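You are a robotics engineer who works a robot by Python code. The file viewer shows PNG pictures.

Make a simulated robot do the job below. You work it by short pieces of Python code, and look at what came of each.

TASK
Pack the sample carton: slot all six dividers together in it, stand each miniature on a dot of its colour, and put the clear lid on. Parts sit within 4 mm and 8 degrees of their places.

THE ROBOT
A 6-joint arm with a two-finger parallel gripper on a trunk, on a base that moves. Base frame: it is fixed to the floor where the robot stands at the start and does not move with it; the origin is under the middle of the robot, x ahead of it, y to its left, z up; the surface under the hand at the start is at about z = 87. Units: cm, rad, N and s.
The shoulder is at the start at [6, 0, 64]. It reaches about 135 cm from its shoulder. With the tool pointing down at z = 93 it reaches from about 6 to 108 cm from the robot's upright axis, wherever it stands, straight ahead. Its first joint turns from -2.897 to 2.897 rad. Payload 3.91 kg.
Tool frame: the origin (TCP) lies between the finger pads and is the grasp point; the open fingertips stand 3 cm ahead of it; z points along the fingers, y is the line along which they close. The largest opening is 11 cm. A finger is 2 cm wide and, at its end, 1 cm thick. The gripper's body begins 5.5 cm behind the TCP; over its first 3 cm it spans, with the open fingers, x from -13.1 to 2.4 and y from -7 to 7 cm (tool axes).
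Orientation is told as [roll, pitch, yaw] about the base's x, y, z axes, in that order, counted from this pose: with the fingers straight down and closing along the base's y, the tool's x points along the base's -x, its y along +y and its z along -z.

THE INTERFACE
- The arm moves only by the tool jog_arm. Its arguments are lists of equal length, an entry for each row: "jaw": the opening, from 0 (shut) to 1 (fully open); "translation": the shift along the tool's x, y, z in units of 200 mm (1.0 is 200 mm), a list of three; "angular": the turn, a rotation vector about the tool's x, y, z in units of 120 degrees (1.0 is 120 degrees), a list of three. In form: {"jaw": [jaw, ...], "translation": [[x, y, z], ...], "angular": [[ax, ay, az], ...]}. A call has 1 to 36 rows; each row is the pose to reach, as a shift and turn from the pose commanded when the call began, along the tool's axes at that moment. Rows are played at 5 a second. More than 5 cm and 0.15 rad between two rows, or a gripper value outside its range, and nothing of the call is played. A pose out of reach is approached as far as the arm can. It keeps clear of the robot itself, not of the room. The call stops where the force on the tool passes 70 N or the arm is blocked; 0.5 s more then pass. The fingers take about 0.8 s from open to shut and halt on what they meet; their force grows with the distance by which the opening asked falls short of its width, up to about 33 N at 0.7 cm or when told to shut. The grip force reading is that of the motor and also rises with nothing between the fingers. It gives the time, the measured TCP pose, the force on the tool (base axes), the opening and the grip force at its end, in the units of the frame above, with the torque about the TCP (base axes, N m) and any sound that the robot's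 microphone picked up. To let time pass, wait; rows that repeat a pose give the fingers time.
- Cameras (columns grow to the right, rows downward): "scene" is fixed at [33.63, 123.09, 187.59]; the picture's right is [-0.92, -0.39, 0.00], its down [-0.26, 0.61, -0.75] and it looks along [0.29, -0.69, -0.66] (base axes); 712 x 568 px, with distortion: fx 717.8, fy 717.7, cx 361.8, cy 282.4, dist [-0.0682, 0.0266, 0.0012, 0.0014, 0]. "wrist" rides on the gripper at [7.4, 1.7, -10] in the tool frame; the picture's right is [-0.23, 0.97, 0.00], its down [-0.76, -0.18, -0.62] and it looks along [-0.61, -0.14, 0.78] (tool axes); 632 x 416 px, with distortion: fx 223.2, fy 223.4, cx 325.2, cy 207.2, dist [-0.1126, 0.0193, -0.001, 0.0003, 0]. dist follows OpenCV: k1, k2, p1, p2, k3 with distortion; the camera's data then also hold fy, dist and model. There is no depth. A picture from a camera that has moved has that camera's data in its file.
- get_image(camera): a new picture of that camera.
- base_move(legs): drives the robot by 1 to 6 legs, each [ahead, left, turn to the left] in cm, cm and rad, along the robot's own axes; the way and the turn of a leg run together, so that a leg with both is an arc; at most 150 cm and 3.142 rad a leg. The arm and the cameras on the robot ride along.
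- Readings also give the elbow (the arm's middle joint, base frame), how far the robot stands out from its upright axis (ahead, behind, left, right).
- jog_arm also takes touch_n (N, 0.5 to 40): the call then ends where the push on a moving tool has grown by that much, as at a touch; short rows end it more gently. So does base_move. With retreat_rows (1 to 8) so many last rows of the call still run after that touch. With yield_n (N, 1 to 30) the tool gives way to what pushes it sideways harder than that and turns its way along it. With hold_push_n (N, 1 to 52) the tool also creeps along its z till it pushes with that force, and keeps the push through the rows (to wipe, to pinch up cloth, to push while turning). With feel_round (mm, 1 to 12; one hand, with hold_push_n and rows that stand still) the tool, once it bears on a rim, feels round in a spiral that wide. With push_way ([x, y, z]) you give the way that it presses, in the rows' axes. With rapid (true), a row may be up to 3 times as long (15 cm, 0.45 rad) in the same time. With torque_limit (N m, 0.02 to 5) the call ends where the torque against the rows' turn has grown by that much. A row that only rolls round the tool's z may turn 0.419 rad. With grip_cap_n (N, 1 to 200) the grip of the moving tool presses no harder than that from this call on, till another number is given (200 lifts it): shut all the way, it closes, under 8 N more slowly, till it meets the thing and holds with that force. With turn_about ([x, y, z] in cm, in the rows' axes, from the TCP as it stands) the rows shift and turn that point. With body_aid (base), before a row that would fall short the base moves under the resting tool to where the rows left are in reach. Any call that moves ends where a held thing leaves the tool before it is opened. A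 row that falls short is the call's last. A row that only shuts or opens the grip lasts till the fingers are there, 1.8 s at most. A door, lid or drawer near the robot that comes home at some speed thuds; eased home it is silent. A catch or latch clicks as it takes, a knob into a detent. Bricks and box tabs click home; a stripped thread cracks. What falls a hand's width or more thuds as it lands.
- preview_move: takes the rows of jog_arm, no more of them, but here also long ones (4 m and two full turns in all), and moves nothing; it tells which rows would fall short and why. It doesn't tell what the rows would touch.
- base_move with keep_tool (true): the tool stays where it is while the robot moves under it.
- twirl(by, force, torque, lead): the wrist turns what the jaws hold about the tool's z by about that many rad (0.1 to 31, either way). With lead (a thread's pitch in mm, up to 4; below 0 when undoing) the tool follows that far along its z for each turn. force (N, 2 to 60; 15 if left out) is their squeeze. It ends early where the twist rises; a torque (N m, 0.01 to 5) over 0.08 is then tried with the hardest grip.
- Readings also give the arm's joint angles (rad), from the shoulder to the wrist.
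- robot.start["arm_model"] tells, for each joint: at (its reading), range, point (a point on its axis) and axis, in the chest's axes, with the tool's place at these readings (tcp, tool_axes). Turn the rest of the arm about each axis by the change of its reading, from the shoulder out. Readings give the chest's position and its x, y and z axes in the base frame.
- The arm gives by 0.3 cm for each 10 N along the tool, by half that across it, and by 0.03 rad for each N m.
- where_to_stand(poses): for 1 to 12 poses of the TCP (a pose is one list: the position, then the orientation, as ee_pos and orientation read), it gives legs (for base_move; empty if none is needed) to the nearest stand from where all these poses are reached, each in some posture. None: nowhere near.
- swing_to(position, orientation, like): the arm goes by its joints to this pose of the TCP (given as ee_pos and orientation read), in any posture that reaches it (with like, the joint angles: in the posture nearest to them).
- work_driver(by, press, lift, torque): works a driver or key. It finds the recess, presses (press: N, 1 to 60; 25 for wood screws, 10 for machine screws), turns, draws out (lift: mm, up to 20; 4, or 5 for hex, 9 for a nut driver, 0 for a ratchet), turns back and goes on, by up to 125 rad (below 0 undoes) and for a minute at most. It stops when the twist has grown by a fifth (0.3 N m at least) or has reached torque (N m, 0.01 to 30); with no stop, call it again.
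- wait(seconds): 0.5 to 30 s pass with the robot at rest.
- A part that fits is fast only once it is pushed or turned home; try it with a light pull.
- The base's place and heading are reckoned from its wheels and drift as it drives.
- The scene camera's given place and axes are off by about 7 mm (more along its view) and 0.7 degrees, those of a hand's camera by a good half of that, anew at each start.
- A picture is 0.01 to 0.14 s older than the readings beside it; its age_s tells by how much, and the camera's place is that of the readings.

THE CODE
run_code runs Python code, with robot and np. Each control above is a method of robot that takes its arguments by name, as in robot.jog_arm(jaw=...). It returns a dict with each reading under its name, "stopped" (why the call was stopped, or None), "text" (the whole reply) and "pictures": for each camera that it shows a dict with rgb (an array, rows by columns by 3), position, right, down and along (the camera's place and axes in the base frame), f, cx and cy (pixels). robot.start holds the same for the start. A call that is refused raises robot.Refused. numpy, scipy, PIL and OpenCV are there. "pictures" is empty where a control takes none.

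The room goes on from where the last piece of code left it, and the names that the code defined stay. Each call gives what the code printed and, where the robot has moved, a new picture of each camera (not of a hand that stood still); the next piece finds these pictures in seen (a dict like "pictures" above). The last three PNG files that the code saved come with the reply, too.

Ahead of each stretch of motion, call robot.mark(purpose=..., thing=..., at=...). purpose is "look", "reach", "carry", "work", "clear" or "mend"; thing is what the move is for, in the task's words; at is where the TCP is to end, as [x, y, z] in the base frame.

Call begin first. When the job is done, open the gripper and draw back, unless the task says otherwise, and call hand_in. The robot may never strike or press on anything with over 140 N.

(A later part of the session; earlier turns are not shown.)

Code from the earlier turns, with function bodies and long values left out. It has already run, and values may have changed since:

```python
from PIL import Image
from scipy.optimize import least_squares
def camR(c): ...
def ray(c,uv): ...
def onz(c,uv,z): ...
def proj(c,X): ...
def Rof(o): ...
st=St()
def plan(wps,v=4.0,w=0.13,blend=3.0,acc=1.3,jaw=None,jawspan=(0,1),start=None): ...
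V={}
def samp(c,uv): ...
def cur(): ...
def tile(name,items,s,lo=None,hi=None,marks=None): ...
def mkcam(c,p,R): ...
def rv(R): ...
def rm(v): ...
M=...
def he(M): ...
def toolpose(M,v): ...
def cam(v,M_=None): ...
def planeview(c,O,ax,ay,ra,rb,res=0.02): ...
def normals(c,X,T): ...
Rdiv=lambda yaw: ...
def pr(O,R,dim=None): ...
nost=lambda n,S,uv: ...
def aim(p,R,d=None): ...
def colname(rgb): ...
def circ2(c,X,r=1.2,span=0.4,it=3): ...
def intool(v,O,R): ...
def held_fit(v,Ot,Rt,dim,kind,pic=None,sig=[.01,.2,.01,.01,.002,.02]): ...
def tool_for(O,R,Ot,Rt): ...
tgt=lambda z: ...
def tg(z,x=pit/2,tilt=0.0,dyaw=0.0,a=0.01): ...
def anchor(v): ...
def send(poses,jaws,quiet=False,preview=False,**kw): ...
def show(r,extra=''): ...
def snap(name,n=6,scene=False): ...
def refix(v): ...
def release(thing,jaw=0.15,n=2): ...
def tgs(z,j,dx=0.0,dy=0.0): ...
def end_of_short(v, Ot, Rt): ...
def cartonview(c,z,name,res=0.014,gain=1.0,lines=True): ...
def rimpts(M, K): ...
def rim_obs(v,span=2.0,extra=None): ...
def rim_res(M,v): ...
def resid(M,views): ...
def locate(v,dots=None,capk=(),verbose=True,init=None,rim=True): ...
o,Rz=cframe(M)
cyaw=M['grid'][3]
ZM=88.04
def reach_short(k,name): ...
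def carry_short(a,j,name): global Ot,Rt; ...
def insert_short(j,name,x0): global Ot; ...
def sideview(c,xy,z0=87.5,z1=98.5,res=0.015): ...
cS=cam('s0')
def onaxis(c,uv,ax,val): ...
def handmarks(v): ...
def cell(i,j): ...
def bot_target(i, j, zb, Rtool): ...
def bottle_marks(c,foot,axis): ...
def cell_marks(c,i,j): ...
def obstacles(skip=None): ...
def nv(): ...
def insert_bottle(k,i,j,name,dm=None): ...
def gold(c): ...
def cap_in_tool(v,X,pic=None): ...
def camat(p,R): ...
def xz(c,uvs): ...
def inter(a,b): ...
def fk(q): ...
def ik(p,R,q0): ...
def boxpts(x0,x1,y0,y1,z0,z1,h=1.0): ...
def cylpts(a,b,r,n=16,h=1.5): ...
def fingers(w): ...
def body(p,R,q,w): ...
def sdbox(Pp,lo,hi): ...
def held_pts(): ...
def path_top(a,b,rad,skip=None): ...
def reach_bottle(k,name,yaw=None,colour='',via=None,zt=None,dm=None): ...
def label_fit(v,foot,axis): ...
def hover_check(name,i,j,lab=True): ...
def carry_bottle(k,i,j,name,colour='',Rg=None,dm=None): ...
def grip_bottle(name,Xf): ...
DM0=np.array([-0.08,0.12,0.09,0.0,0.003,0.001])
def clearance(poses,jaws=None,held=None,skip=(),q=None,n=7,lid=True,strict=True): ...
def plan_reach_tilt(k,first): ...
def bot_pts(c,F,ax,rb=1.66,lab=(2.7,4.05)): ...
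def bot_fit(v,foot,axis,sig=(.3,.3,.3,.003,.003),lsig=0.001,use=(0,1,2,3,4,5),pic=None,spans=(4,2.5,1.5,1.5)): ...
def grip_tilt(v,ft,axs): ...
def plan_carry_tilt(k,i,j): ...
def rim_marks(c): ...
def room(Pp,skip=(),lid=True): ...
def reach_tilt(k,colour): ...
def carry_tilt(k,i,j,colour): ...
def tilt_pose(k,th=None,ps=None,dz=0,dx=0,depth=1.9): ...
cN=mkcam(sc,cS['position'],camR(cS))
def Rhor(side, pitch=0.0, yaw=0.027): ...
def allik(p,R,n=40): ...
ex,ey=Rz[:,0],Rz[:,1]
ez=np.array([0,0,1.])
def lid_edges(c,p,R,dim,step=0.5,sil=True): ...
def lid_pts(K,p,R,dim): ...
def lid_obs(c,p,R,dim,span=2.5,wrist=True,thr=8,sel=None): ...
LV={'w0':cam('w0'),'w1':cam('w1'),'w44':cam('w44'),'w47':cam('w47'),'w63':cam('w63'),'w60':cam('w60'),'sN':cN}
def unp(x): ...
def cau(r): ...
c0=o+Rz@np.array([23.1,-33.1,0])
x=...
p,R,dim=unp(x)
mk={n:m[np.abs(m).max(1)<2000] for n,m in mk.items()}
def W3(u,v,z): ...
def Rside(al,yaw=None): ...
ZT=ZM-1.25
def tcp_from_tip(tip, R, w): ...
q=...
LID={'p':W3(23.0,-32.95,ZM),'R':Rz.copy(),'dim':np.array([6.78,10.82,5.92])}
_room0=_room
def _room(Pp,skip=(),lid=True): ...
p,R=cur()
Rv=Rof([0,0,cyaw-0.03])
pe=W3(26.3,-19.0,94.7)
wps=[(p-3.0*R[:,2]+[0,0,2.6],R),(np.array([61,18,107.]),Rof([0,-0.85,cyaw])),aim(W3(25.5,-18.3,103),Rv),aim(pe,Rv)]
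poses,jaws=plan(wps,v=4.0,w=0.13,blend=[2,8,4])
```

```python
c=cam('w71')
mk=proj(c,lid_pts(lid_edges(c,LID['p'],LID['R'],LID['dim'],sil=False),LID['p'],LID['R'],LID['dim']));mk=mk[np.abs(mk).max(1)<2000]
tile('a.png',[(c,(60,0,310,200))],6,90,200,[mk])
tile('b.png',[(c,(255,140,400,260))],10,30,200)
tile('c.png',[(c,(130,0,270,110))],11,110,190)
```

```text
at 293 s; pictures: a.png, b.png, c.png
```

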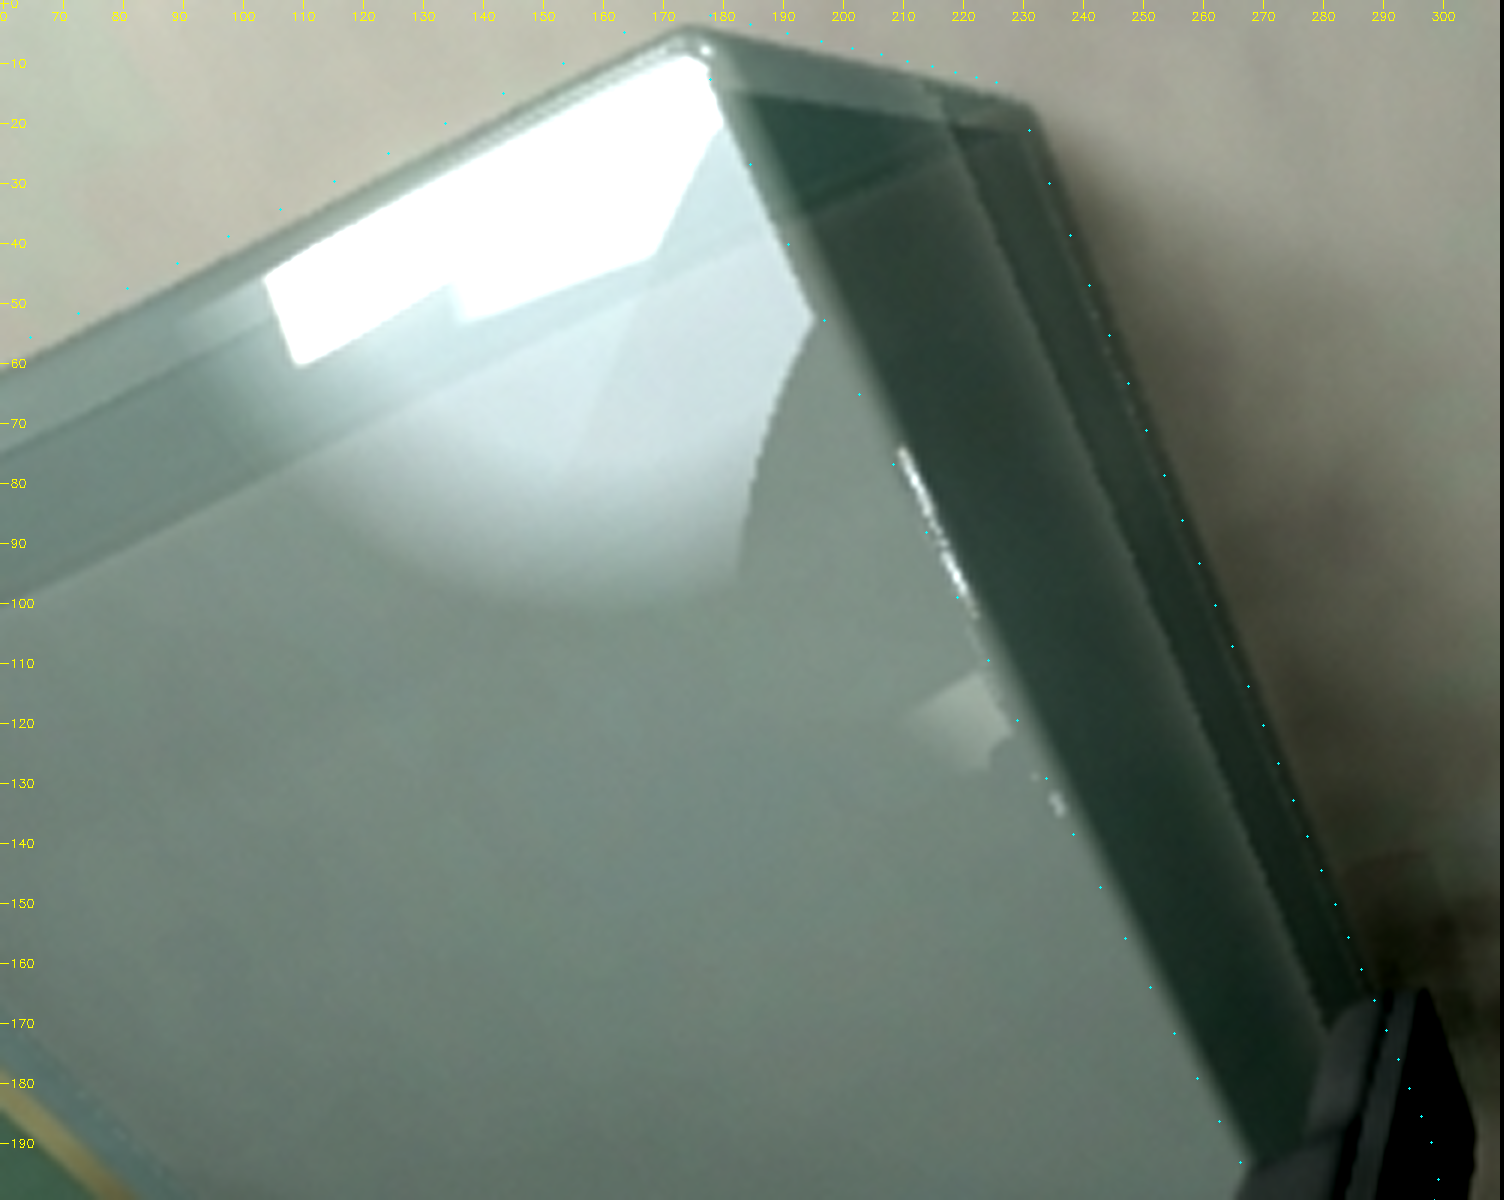

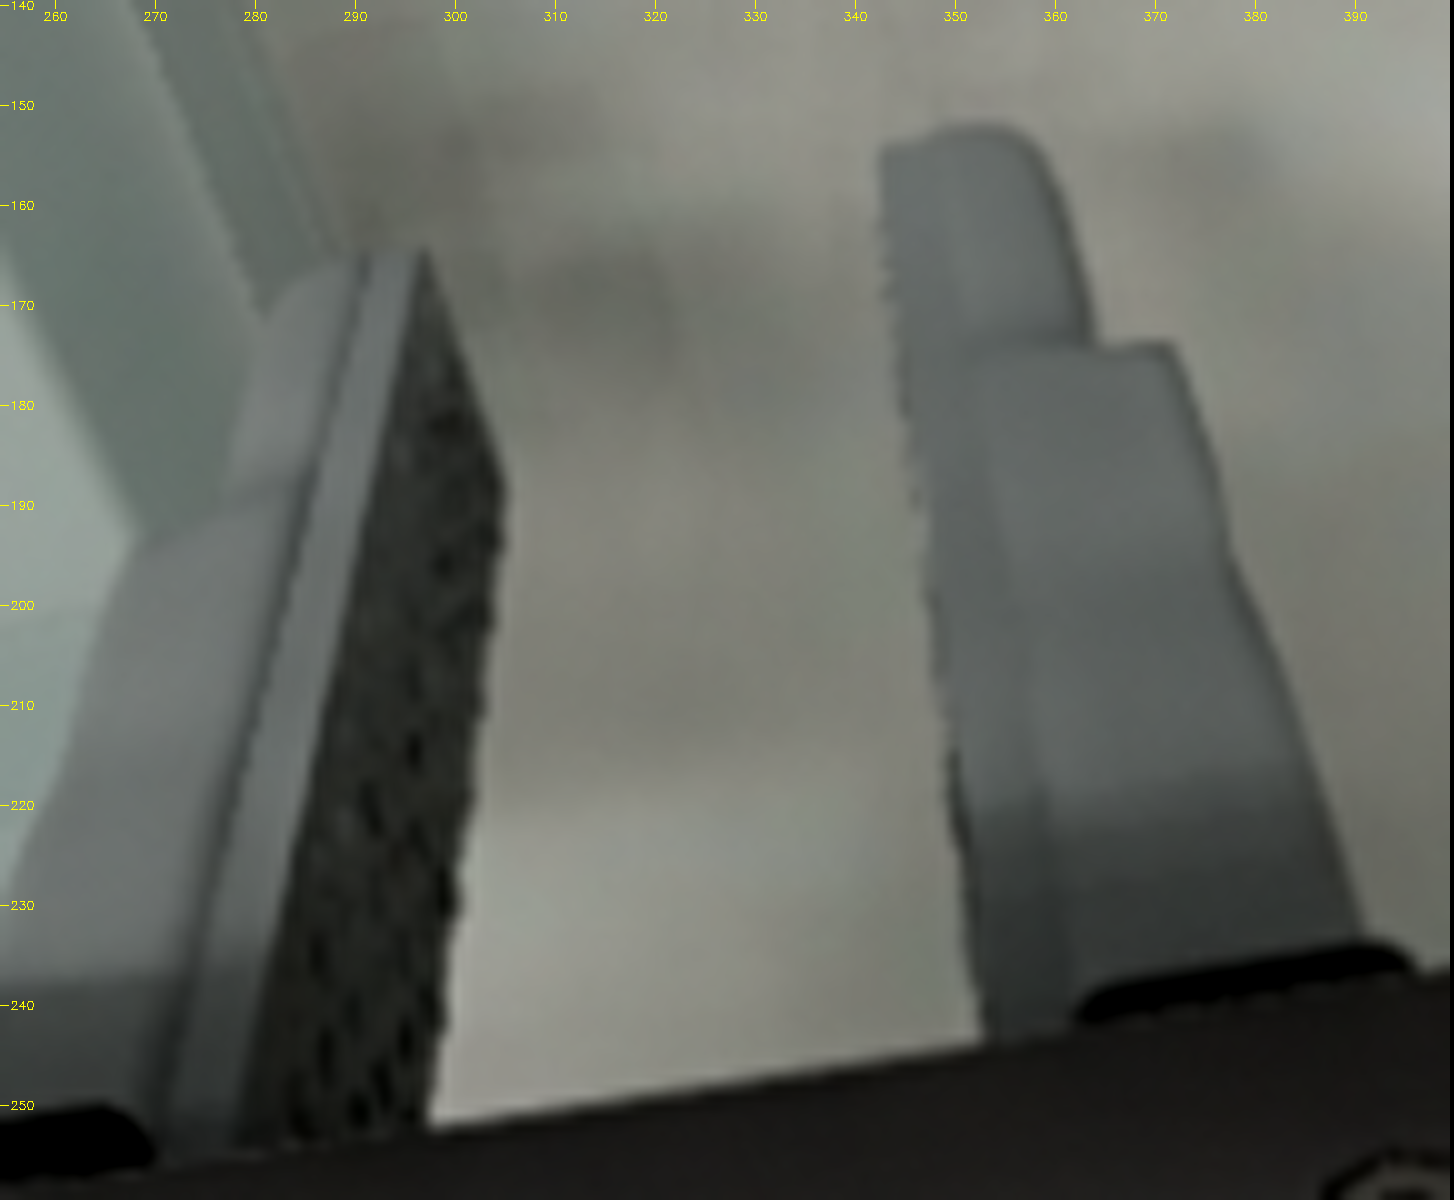

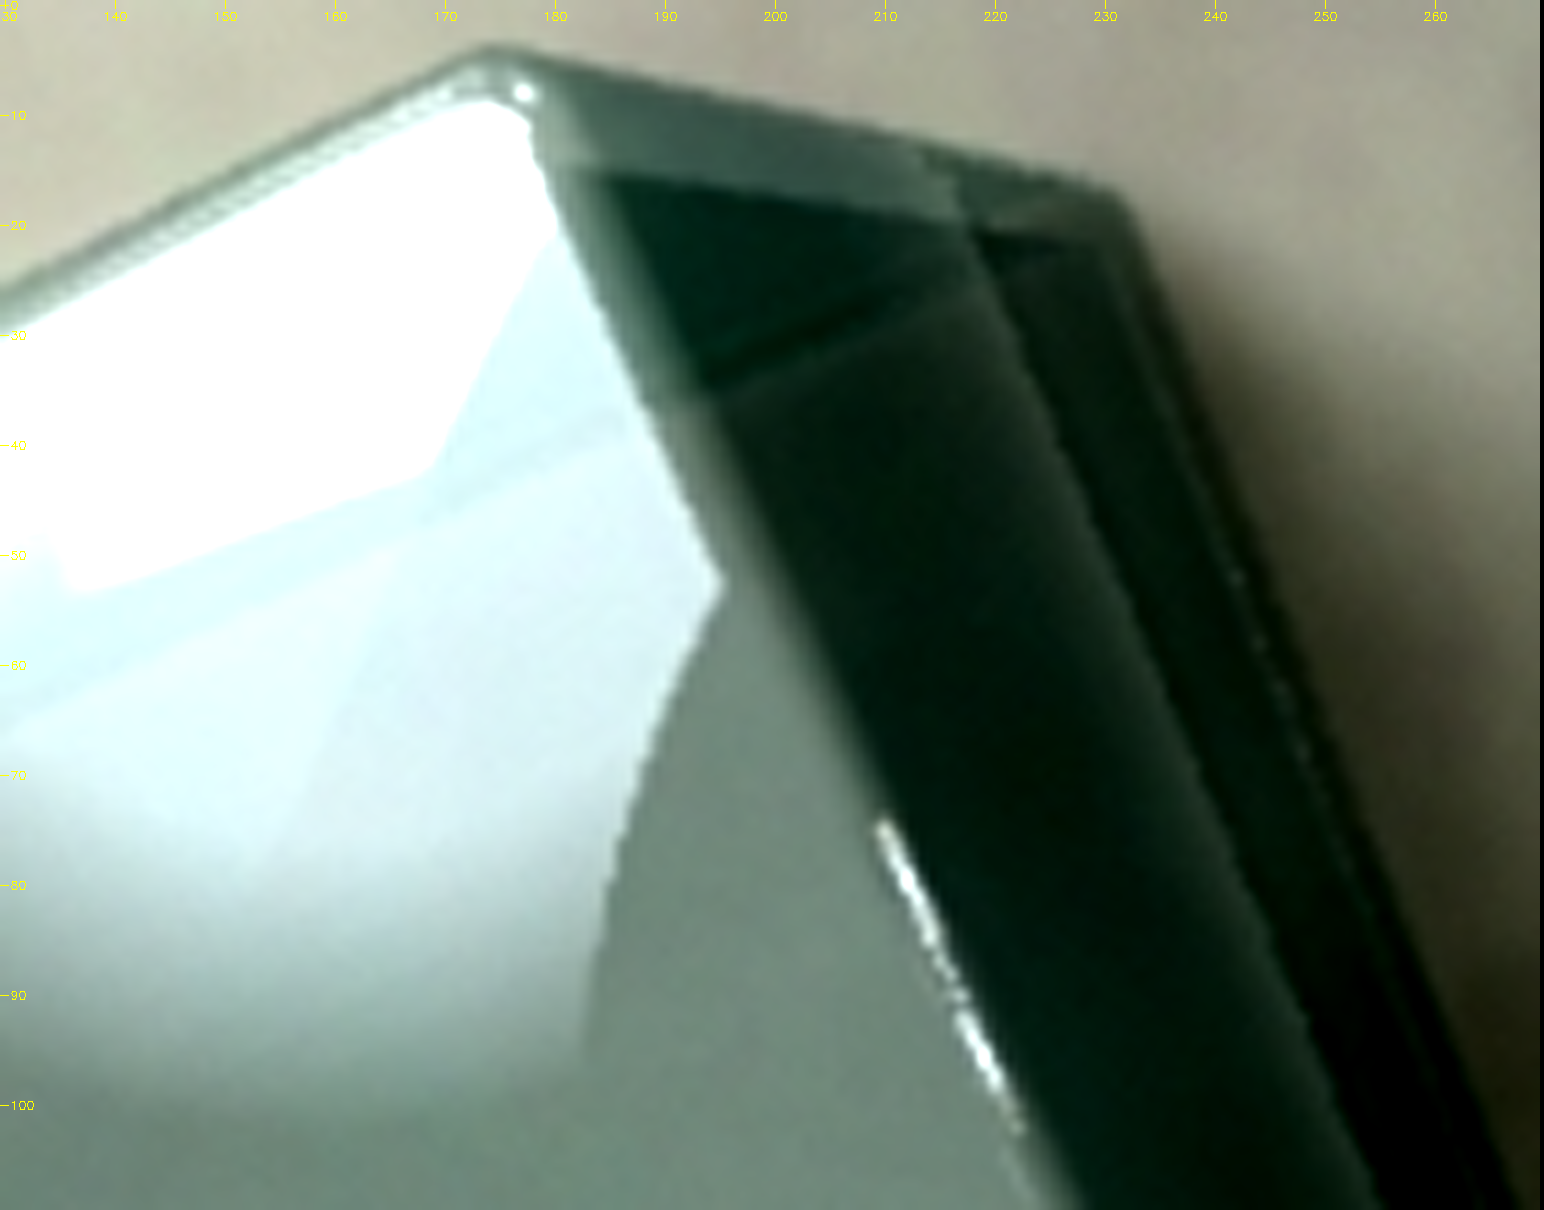

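```python
t_,Rh_=he(M);ct=mkcam(V['w71'],t_,Rh_)   # camera in the tool frame
def on_plane(c,uv,P0,n):
    d=ray(c,np.array(uv,float));return c['position']+d*((np.array(P0)-c['position'])@n)/(d@n)
for uv in[(342.5,154),(353,152),(358,155),(364,174),(371.5,173.5),(377.5,196),(383,210),(391,233),(353,243),(297,164),(282,168),(277,190),(268,193)]:
    print(uv,on_plane(ct,uv,[1,0,0],np.array([1.,0,0])).round(2))
print(on_plane(ct,(305,188),[0,-1.395,0],np.array([0,1.,0])),on_plane(ct,(297,164),[0,-1.395,0],np.array([0,1.,0])))
for uv in[(496,221),(540,281),(157,272),(125,323)]:
    print(uv,on_plane(ct,uv,[2.2,0,0],np.array([1.,0,0])).round(2))
Image.fromarray(planeview(ct,[1,0,0],[0,1,0],[0,0,1],(-4,4),(-5,4),0.01)).save('a.png')
```

```text
(342.5, 154) [[1.   1.5  2.99]]
(353, 152) [[1.   2.17 2.97]]
(358, 155) [[1.   2.42 2.43]]
(364, 174) [[1.   2.46 0.15]]
(371.5, 173.5) [[1.   2.84 0.06]]
(377.5, 196) [[ 1.    2.79 -1.89]]
(383, 210) [[ 1.    2.84 -2.89]]
(391, 233) [[ 1.    2.87 -4.22]]
(353, 243) [[ 1.    1.45 -4.4 ]]
(297, 164) [[ 1.   -1.47  2.95]]
(282, 168) [[ 1.   -2.47  2.85]]
(277, 190) [[ 1.   -2.35  0.28]]
(268, 193) [[ 1.   -2.86  0.16]]
[[-0.68 -1.4   2.61]] [[ 1.13 -1.4   2.67]]
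(496, 221) [[ 2.2   5.62 -5.58]]
(540, 281) [[ 2.2   5.53 -7.53]]
(157, 272) [[ 2.2  -5.57 -5.56]]
(125, 323) [[ 2.2  -5.59 -7.46]]
at 293 s; pictures: a.png
```

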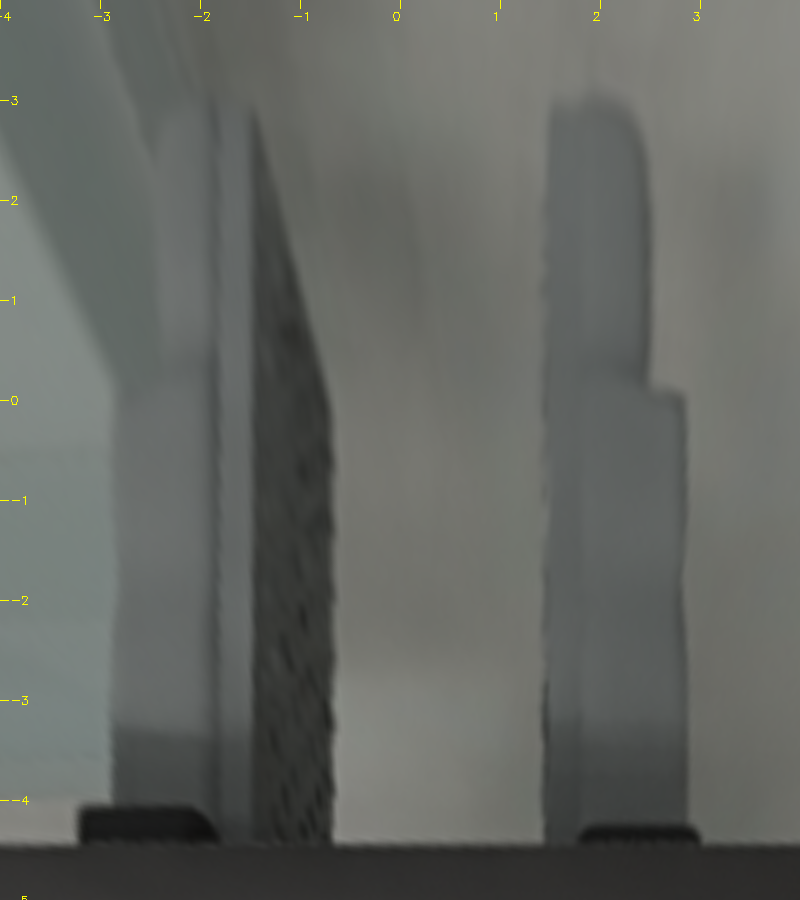

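```python
p,R=cur();pe=p-4.75*ey
robot.mark(purpose='work',thing='clear lid',at=pe.tolist())
poses=[(p+(pe-p)*f,R) for f in np.linspace(0,1,11)[1:]]
r=send(poses,[st.jaw]*len(poses),touch_n=7)
c=snap('w72',scene=True);c=locate('w72',dots=[],rim=False)
def fit_lid(cs,p0,R0,dim,spans=(4,3,2,1.5),free6=False,thr=10,sel=None,sig=0.5,prior=None):
    x=np.zeros(6)
    def un(x):
        if not free6: x=x*np.array([1,1,0,0,0,1])
        return p0+x[:3],rm(x[3:])@R0
    for span in spans:
        p,R=un(x);OB=[lid_obs(c,p,R,dim,span,wr,thr=thr,sel=sel) for c,wr in cs]
        def f(x):
            p,R=un(x)
            return np.r_[np.concatenate([cau(((proj(c,lid_pts(K,p,R,dim))-t)*nn).sum(1)/sig) for (c,wr),(K,t,nn) in zip(cs,OB)]),x/(np.array([1,1,1,.1,.1,.1]) if prior is None else prior)]
        s=least_squares(f,x);x=s.x
    print('fit',x.round(3).tolist(),'n',[len(b[0]) for b in OB],'med',np.median(np.abs(s.fun)).round(2))
    return un(x)
def lid_marks(c,p,R,dim,step=0.5):
    X=lid_pts(lid_edges(c,p,R,dim,step,sil=False),p,R,dim);Y=(X-c['position'])@camR(c);ok=(Y[:,2]>1)&(np.hypot(Y[:,0],Y[:,1])<2.2*Y[:,2]);return proj(c,X[ok])
cs_=mkcam(V['w72_s'],cS['position'],camR(cS))
pl,Rl=fit_lid([(cs_,False)],LID['p']-4.05*ey,rm(np.array([0,0,-0.04]))@LID['R'],LID['dim'])
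print(Rz.T@(pl-o),rv(Rl)[2]-cyaw)
pl2,Rl2=fit_lid([(c,True)],pl,Rl,LID['dim']);print(Rz.T@(pl2-o),rv(Rl2)[2]-cyaw)
tile('a.png',[(cs_,(305,130,430,240))],8,60,190,[lid_marks(cs_,pl,Rl,LID['dim'])])
```

```text
t 296.0 pos [91.27, -0.22, 94.71] ori [0.002, 0.001, -0.003] F [-0.1, 0.3, 1.1] T [0.0, 0.02, 0.02] w 2.76 gf 0.1 stop  
w72 obs [] rms None rim 0 None 
  d [-0.0704, 0.1022, 0.0733, 0.0016, 0.0032, 0.0017] sd [0.068, 0.08, 0.06] tool [91.413, -0.078, 94.683] [0.0016, 0.0002, -0.0021]
fit [-0.585, 0.118, 0.0, 0.0, 0.0, -0.012] n [132] med 0.42
[ 22.42 -36.87  88.04] -0.05202823256398788
fit [0.098, -0.002, -0.0, 0.0, 0.0, -0.003] n [54] med 0.35
[ 22.52 -36.87  88.04] -0.05504530226802563
at 296 s; pictures: scene, wrist, a.png
```

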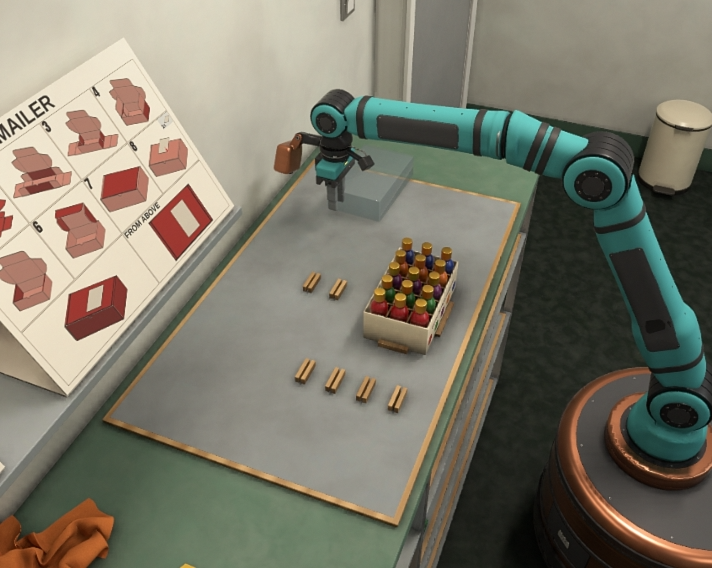

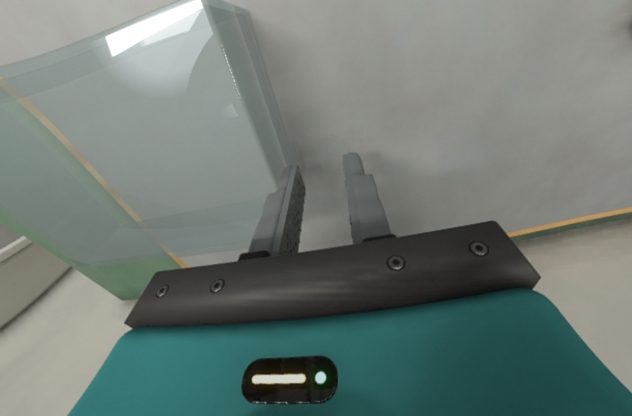

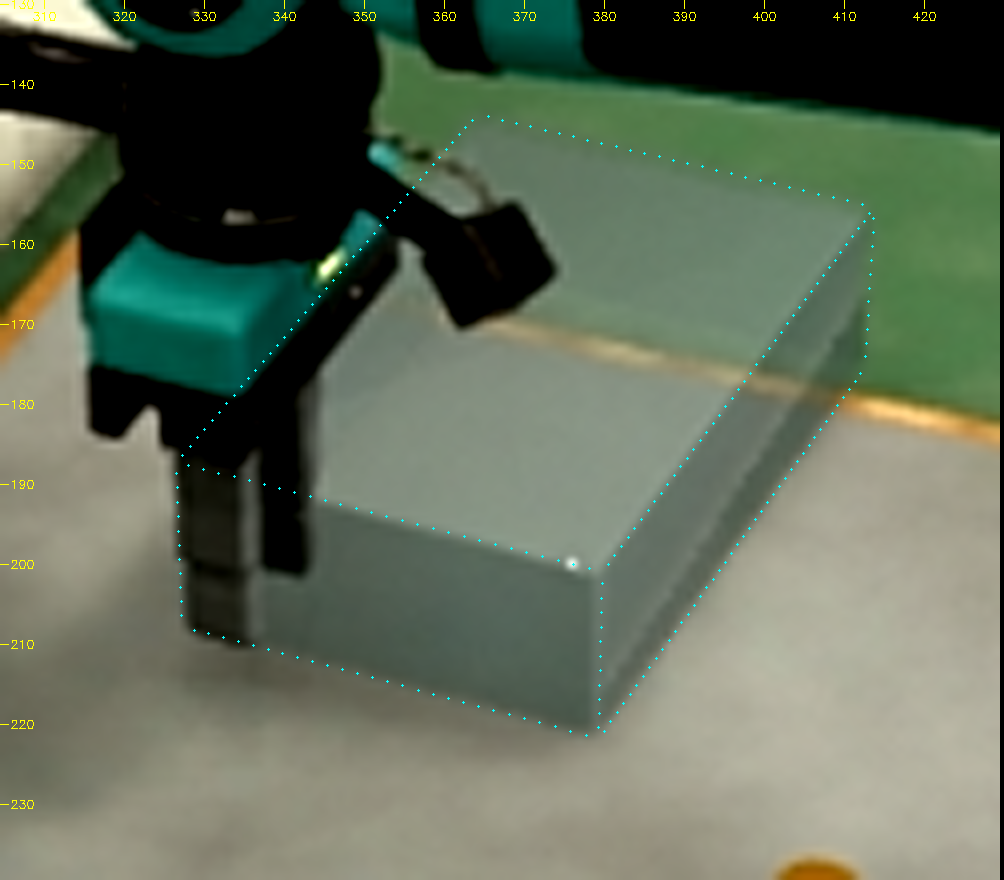

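```python
LID['p']=0.5*(pl+pl2);LID['R']=rm(np.array([0,0,cyaw-0.053]))
lyaw=cyaw-0.053
def L3(a,b,z): return LID['p']+LID['R']@np.array([a,b,0])+np.array([0,0,z-ZM])
AL=0.26;Rp=Rside(AL,lyaw);WO=10.0
ppre=tcp_from_tip(L3(0,-10.82-1.4,ZT+0.97+0.7),Rp,WO)
p,R=cur();st.d=np.r_[0.5*(st.d+DM0)]
wps=[(p+0.6*ey+[0,0,5.5],Rof([0.1,0,0])),aim(L3(0.5,-8,105.5),Rside(0.85,lyaw)),aim(L3(0,-15.2,101),Rside(0.40,lyaw)),aim(ppre,Rp)]
poses,jaws=plan(wps,v=4.0,w=0.13,blend=[3,6,4],jaw=WO/11,jawspan=(0.2,0.75))
clearance(poses,jaws)
q=np.array(st.r['joint angles']);qs=[]
for pp,RR in poses: q,e=ik(pp,RR,q);qs.append(q)
print(np.array(qs)[:,5].round(2))
send(poses,jaws,preview=True)
```

```text
rows 14 ik err 0.0 max dq 0.12 q end [ 0.53  0.65  0.    1.17  1.17  1.96 -0.4 ] room (4.2, ('copper', 'wall')) [(('fingers', 'lid'), (0.1, 0)), (('fingers', 'table'), (0.6, 13)), (('rail', 'table'), (3.0, 13)), (('teal', 'table'), (4.0, 13)), (('copper', 'wall'), (4.2, 0)), (('copper', 'table'), (5.7, 13)), (('flange', 'table'), (6.4, 13))]
[1.5  1.55 1.6  1.64 1.68 1.74 1.8  1.86 1.9  1.94 1.97 1.97 1.97 1.96]
every row is in reach
at 296 s; pictures: scene, wrist
```

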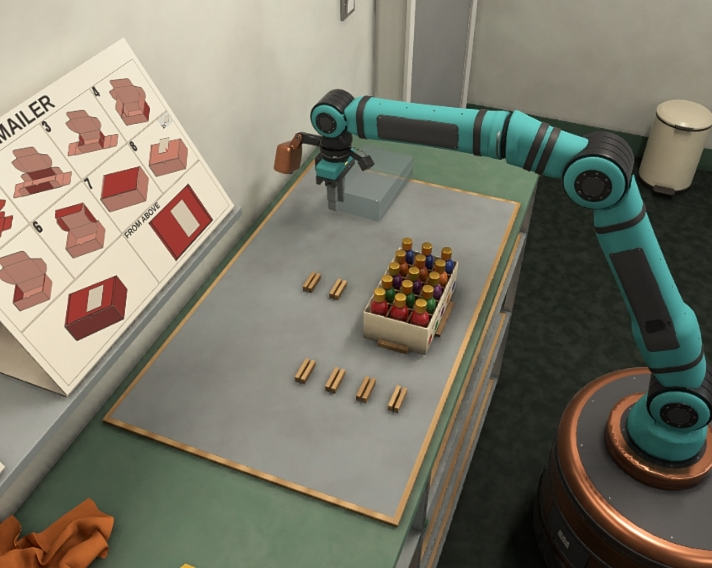

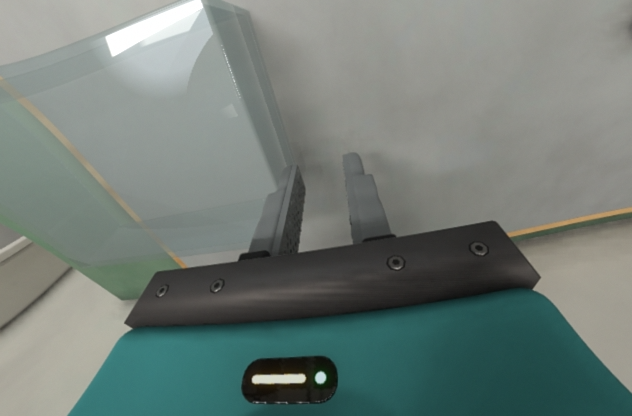

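```python
def rowclear(poses,jaws,ob='lid'):
    return [round(float(room(pp+fingers(11*j)@RR.T)[ob].min()),1) for (pp,RR),j in zip(poses,jaws)]
wps=[(p+1.0*ey+[0,0,5.8],Rof([0.1,0,0])),aim(L3(0.5,-8,106),Rside(0.85,lyaw)),aim(L3(0,-15.6,101.5),Rside(0.42,lyaw)),aim(ppre,Rp)]
poses,jaws=plan(wps,v=3.6,w=0.12,blend=[2.5,6,4],acc=1.0,jaw=WO/11,jawspan=(0.2,0.75))
rc=rowclear(poses,jaws);print(rc,rowclear(poses,jaws,'table'))
clearance(poses,jaws)
assert min(rc[3:])>0.9
robot.mark(purpose='reach',thing='clear lid',at=ppre.tolist())
send(poses,jaws)
c=snap('w73',n=10,scene=True);c=locate('w73',dots=[],rim=False)
tile('a.png',[(c,(120,0,560,280))],3,30,210,[lid_marks(c,LID['p'],LID['R'],LID['dim'])])
```

```text
[0.1, 0.6, 3.0, 4.0, 4.6, 5.1, 5.5, 5.9, 5.7, 4.7, 3.8, 3.9, 3.3, 2.5, 1.8, 1.5] [4.4, 6.2, 8.9, 9.9, 10.5, 11.0, 11.4, 11.8, 11.6, 10.8, 9.9, 8.7, 6.1, 3.2, 1.4, 0.6]
rows 16 ik err 0.0 max dq 0.11 q end [ 0.53  0.65  0.    1.17  1.17  1.96 -0.4 ] room (4.2, ('copper', 'wall')) [(('fingers', 'lid'), (0.1, 0)), (('fingers', 'table'), (0.6, 15)), (('rail', 'table'), (3.0, 15)), (('teal', 'table'), (4.0, 15)), (('copper', 'wall'), (4.2, 1)), (('copper', 'table'), (5.7, 15)), (('flange', 'table'), (6.4, 15))]
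t 300.1 pos [87.48, -27.3, 94.01] ori [1.313, -0.003, -0.03] F [-0.3, -0.1, 0.1] T [-0.02, 0.01, 0.02] w 10.0 gf 0.0 stop  
w73 obs [] rms None rim 0 None 
  d [-0.1024, -0.0327, 0.0351, 0.0028, -0.0001, -0.0018] sd [0.063, 0.11, 0.068] tool [87.544, -27.251, 94.017] [1.3129, -0.0031, -0.029]
at 300 s; pictures: scene, wrist, a.png
```

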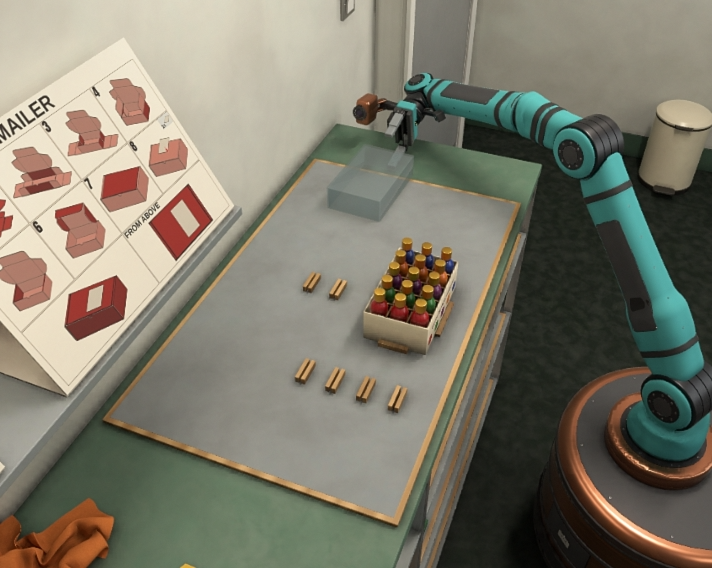

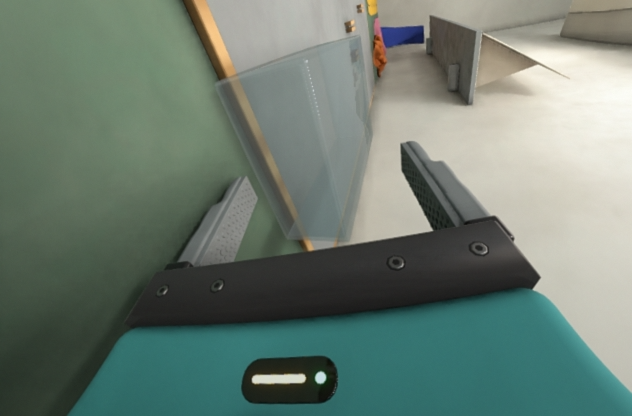

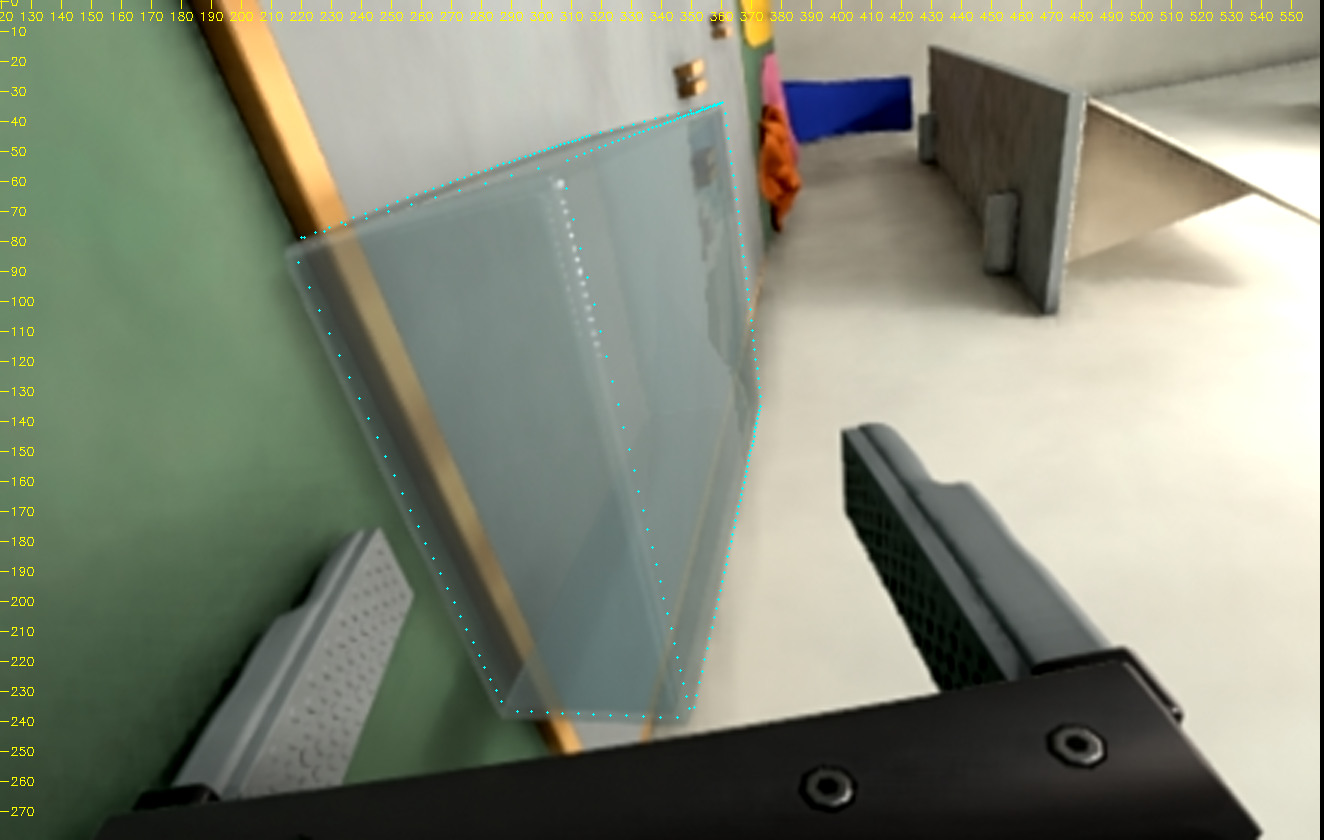

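```python
c=cam('w73');p73,R73=toolpose(M,'w73')
def fit2(c,p0,R0,dim0,sp,sr,sd,spans=(5,4,3,2,1.5),sel=None,extra=None):
    x=np.zeros(9);un=lambda x:(p0+x[:3],rm(x[3:6])@R0,dim0+x[6:])
    for span in spans:
        p,R,dim=un(x);K,t,nn=lid_obs(c,p,R,dim,span,True,thr=10,sel=sel)
        def f(x):
            p,R,dim=un(x)
            return np.r_[cau(((proj(c,lid_pts(K,p,R,dim))-t)*nn).sum(1)/0.5),x/np.r_[sp,sr,sd]]
        s=least_squares(f,x);x=s.x
    C=np.linalg.inv(s.jac.T@s.jac)
    print('fit',x.round(3).tolist(),'n',len(K),'med',np.median(np.abs(s.fun)).round(2),'sd',np.sqrt(np.diag(C)).round(3).tolist())
    return un(x)
pl,Rl,dl=fit2(c,LID['p'],LID['R'],LID['dim'],[.2,.2,.1],[.004,.004,.01],[.05,.05,.1])
print(dl)
B=np.array([W3(u,v,z) for u in np.arange(10,32,0.7) for v,z in((-44.95,ZM),(-45.95,ZM-0.2),(-45.95,ZT))])
mk=np.vstack([lid_marks(c,pl,Rl,dl),proj(c,B)])
tile('a.png',[(c,(180,20,390,140))],8,60,190,[mk])
tile('b.png',[(c,(210,130,390,260))],8,60,190,[mk])
tip=p73+R73@np.array([0,-5,3]);print('tip in lid frame',Rl.T@(tip-pl)+[0,dl[1],0])
```

```text
fit [0.029, -0.28, -0.114, -0.002, 0.0, 0.003, 0.02, -0.013, 0.056] n 158 med 0.18 sd [0.036, 0.076, 0.048, 0.001, 0.002, 0.001, 0.032, 0.045, 0.037]
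[ 6.8  10.81  5.98]
tip in lid frame [-0.07 -1.27  0.47]
at 300 s; pictures: a.png, b.png
```

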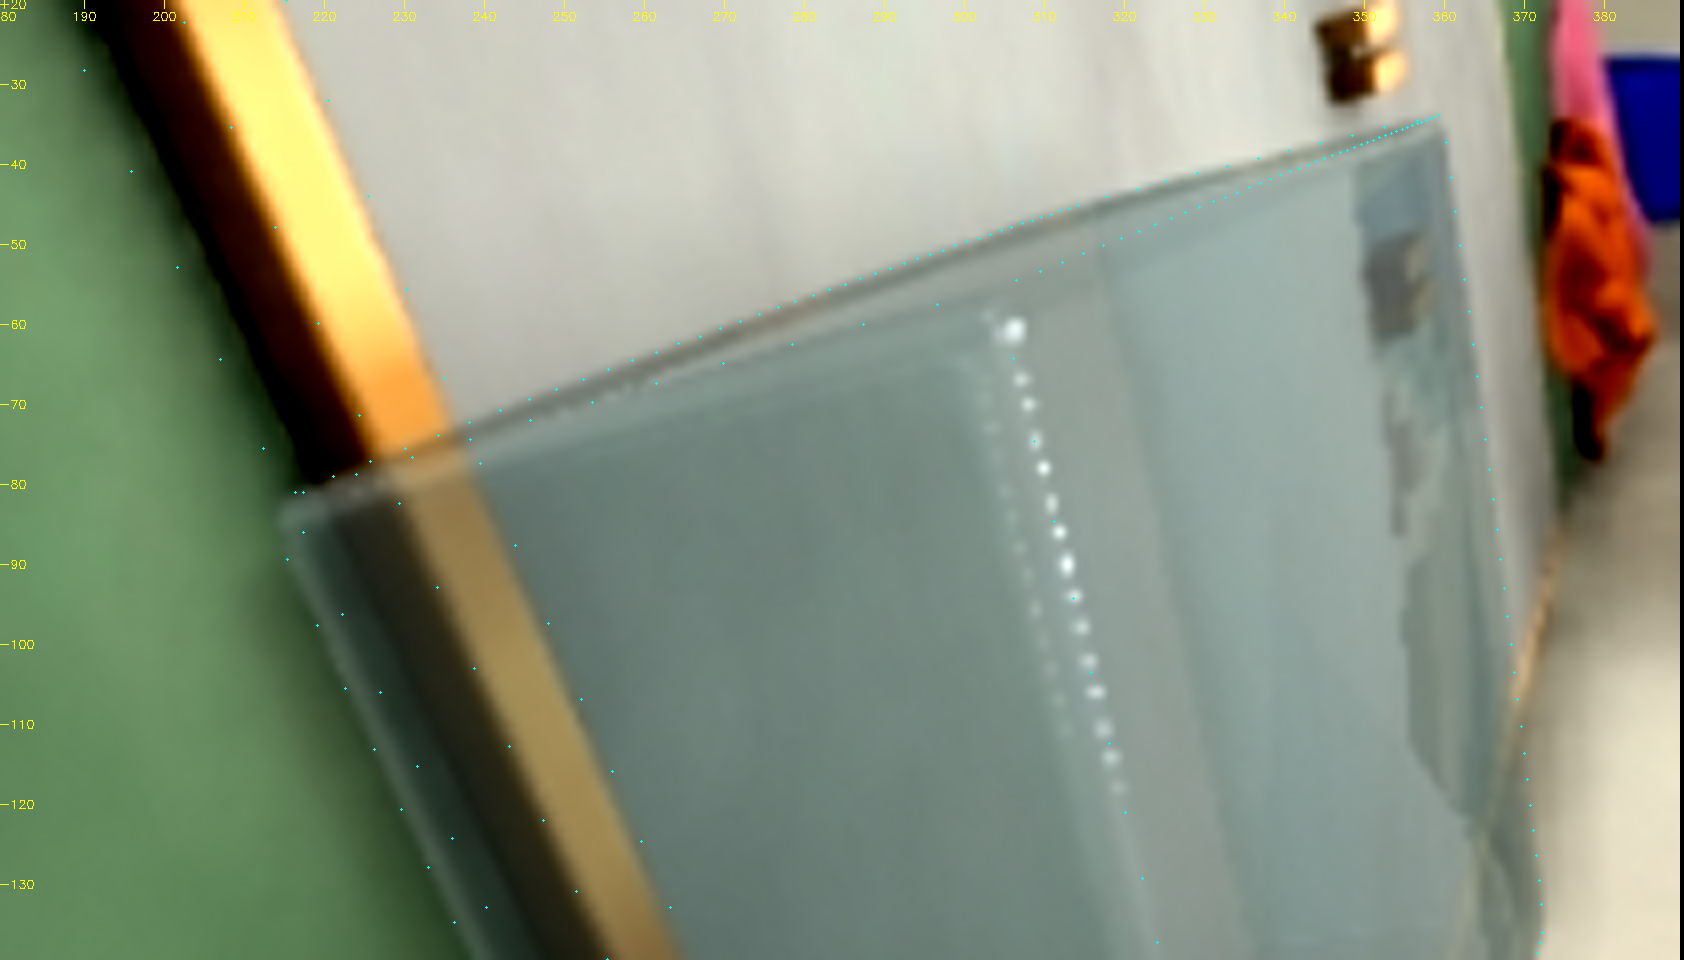

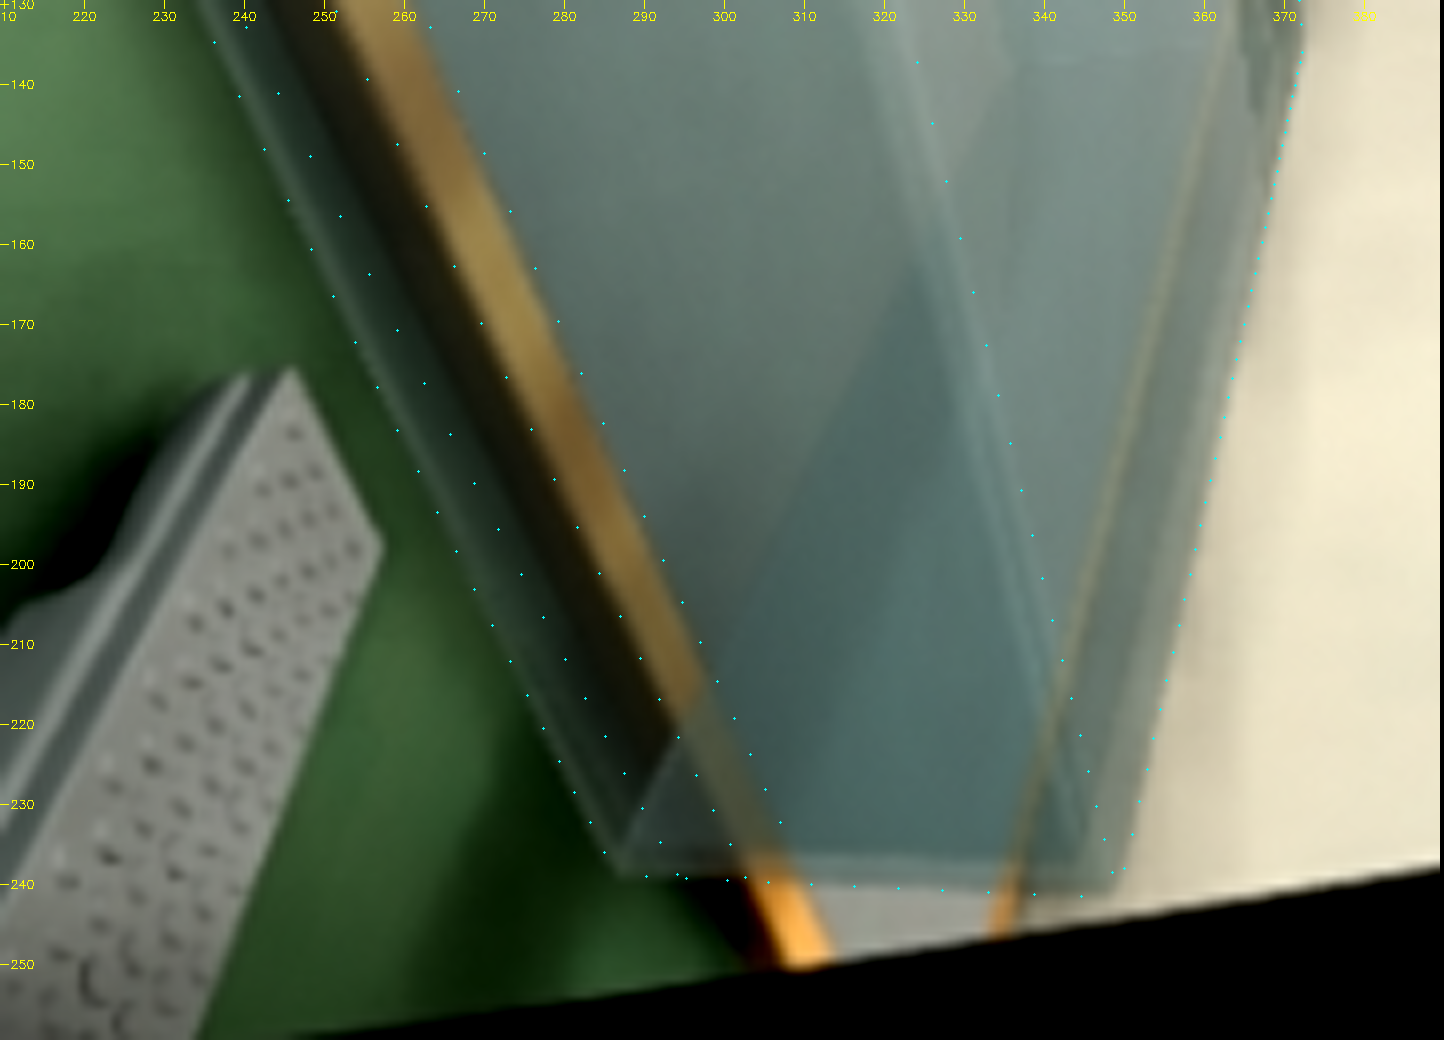

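```python
c=cam('w73');print(Rz.T@(c['position']-[o[0],o[1],0]))
def prof(c,P,axis,rng_,along,n=40,res=0.01):
    t=np.arange(rng_[0],rng_[1],res);s=np.linspace(along[1],along[2],n)
    X=np.array(P)+t[:,None,None]*axis+s[None,:,None]*along[0]
    uv=proj(c,X.reshape(-1,3));return t,samp(c,uv).reshape(len(t),n,3).mean(1)
im=[]
for ua,ub in((12,14.6),(16.8,20),(21,25),(25,28)):
    t,I=prof(c,W3(0,-45.97,ZM),ez,(-1.8,1.2),(ex,ua,ub))
    g=np.linalg.norm(I[4:]-I[:-4],axis=1);tt=t[2:-2]
    pk=[k for k in range(5,len(g)-5) if g[k]==g[k-5:k+6].max() and g[k]>2.5]
    print(ua,ub,[(round(tt[k],2),round(g[k],1)) for k in pk])
Image.fromarray(planeview(c,W3(0,-45.97,ZM),ex,ez,(11.5,24),(-2,1.5),0.008)).save('a.png')
# scene: +y end face of the board
cb=cN
P=onz(cb,np.array([380.,518.5]),ZM);print(P,Rz.T@(np.ravel(P)-o))
tile('b.png',[(cN,(360,495,410,535))],24,20,220)
```

```text
[ 14.04 -59.52  98.31]
12 14.6 [(np.float64(-1.15), np.float32(6.3)), (np.float64(-0.91), np.float32(17.7)), (np.float64(-0.78), np.float32(7.7)), (np.float64(-0.15), np.float32(32.6)), (np.float64(0.59), np.float32(19.0))]
16.8 20 [(np.float64(-1.62), np.float32(4.6)), (np.float64(-1.38), np.float32(4.5)), (np.float64(-0.91), np.float32(3.0)), (np.float64(-0.14), np.float32(12.2)), (np.float64(0.6), np.float32(6.6))]
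21 25 [(np.float64(-1.56), np.float32(3.1)), (np.float64(-0.14), np.float32(10.2)), (np.float64(0.59), np.float32(4.7))]
25 28 [(np.float64(-0.14), np.float32(8.6)), (np.float64(0.59), np.float32(4.5))]
[53.05 68.71 88.04] [-10.17  46.04  88.04]
at 300 s; pictures: a.png, b.png
```

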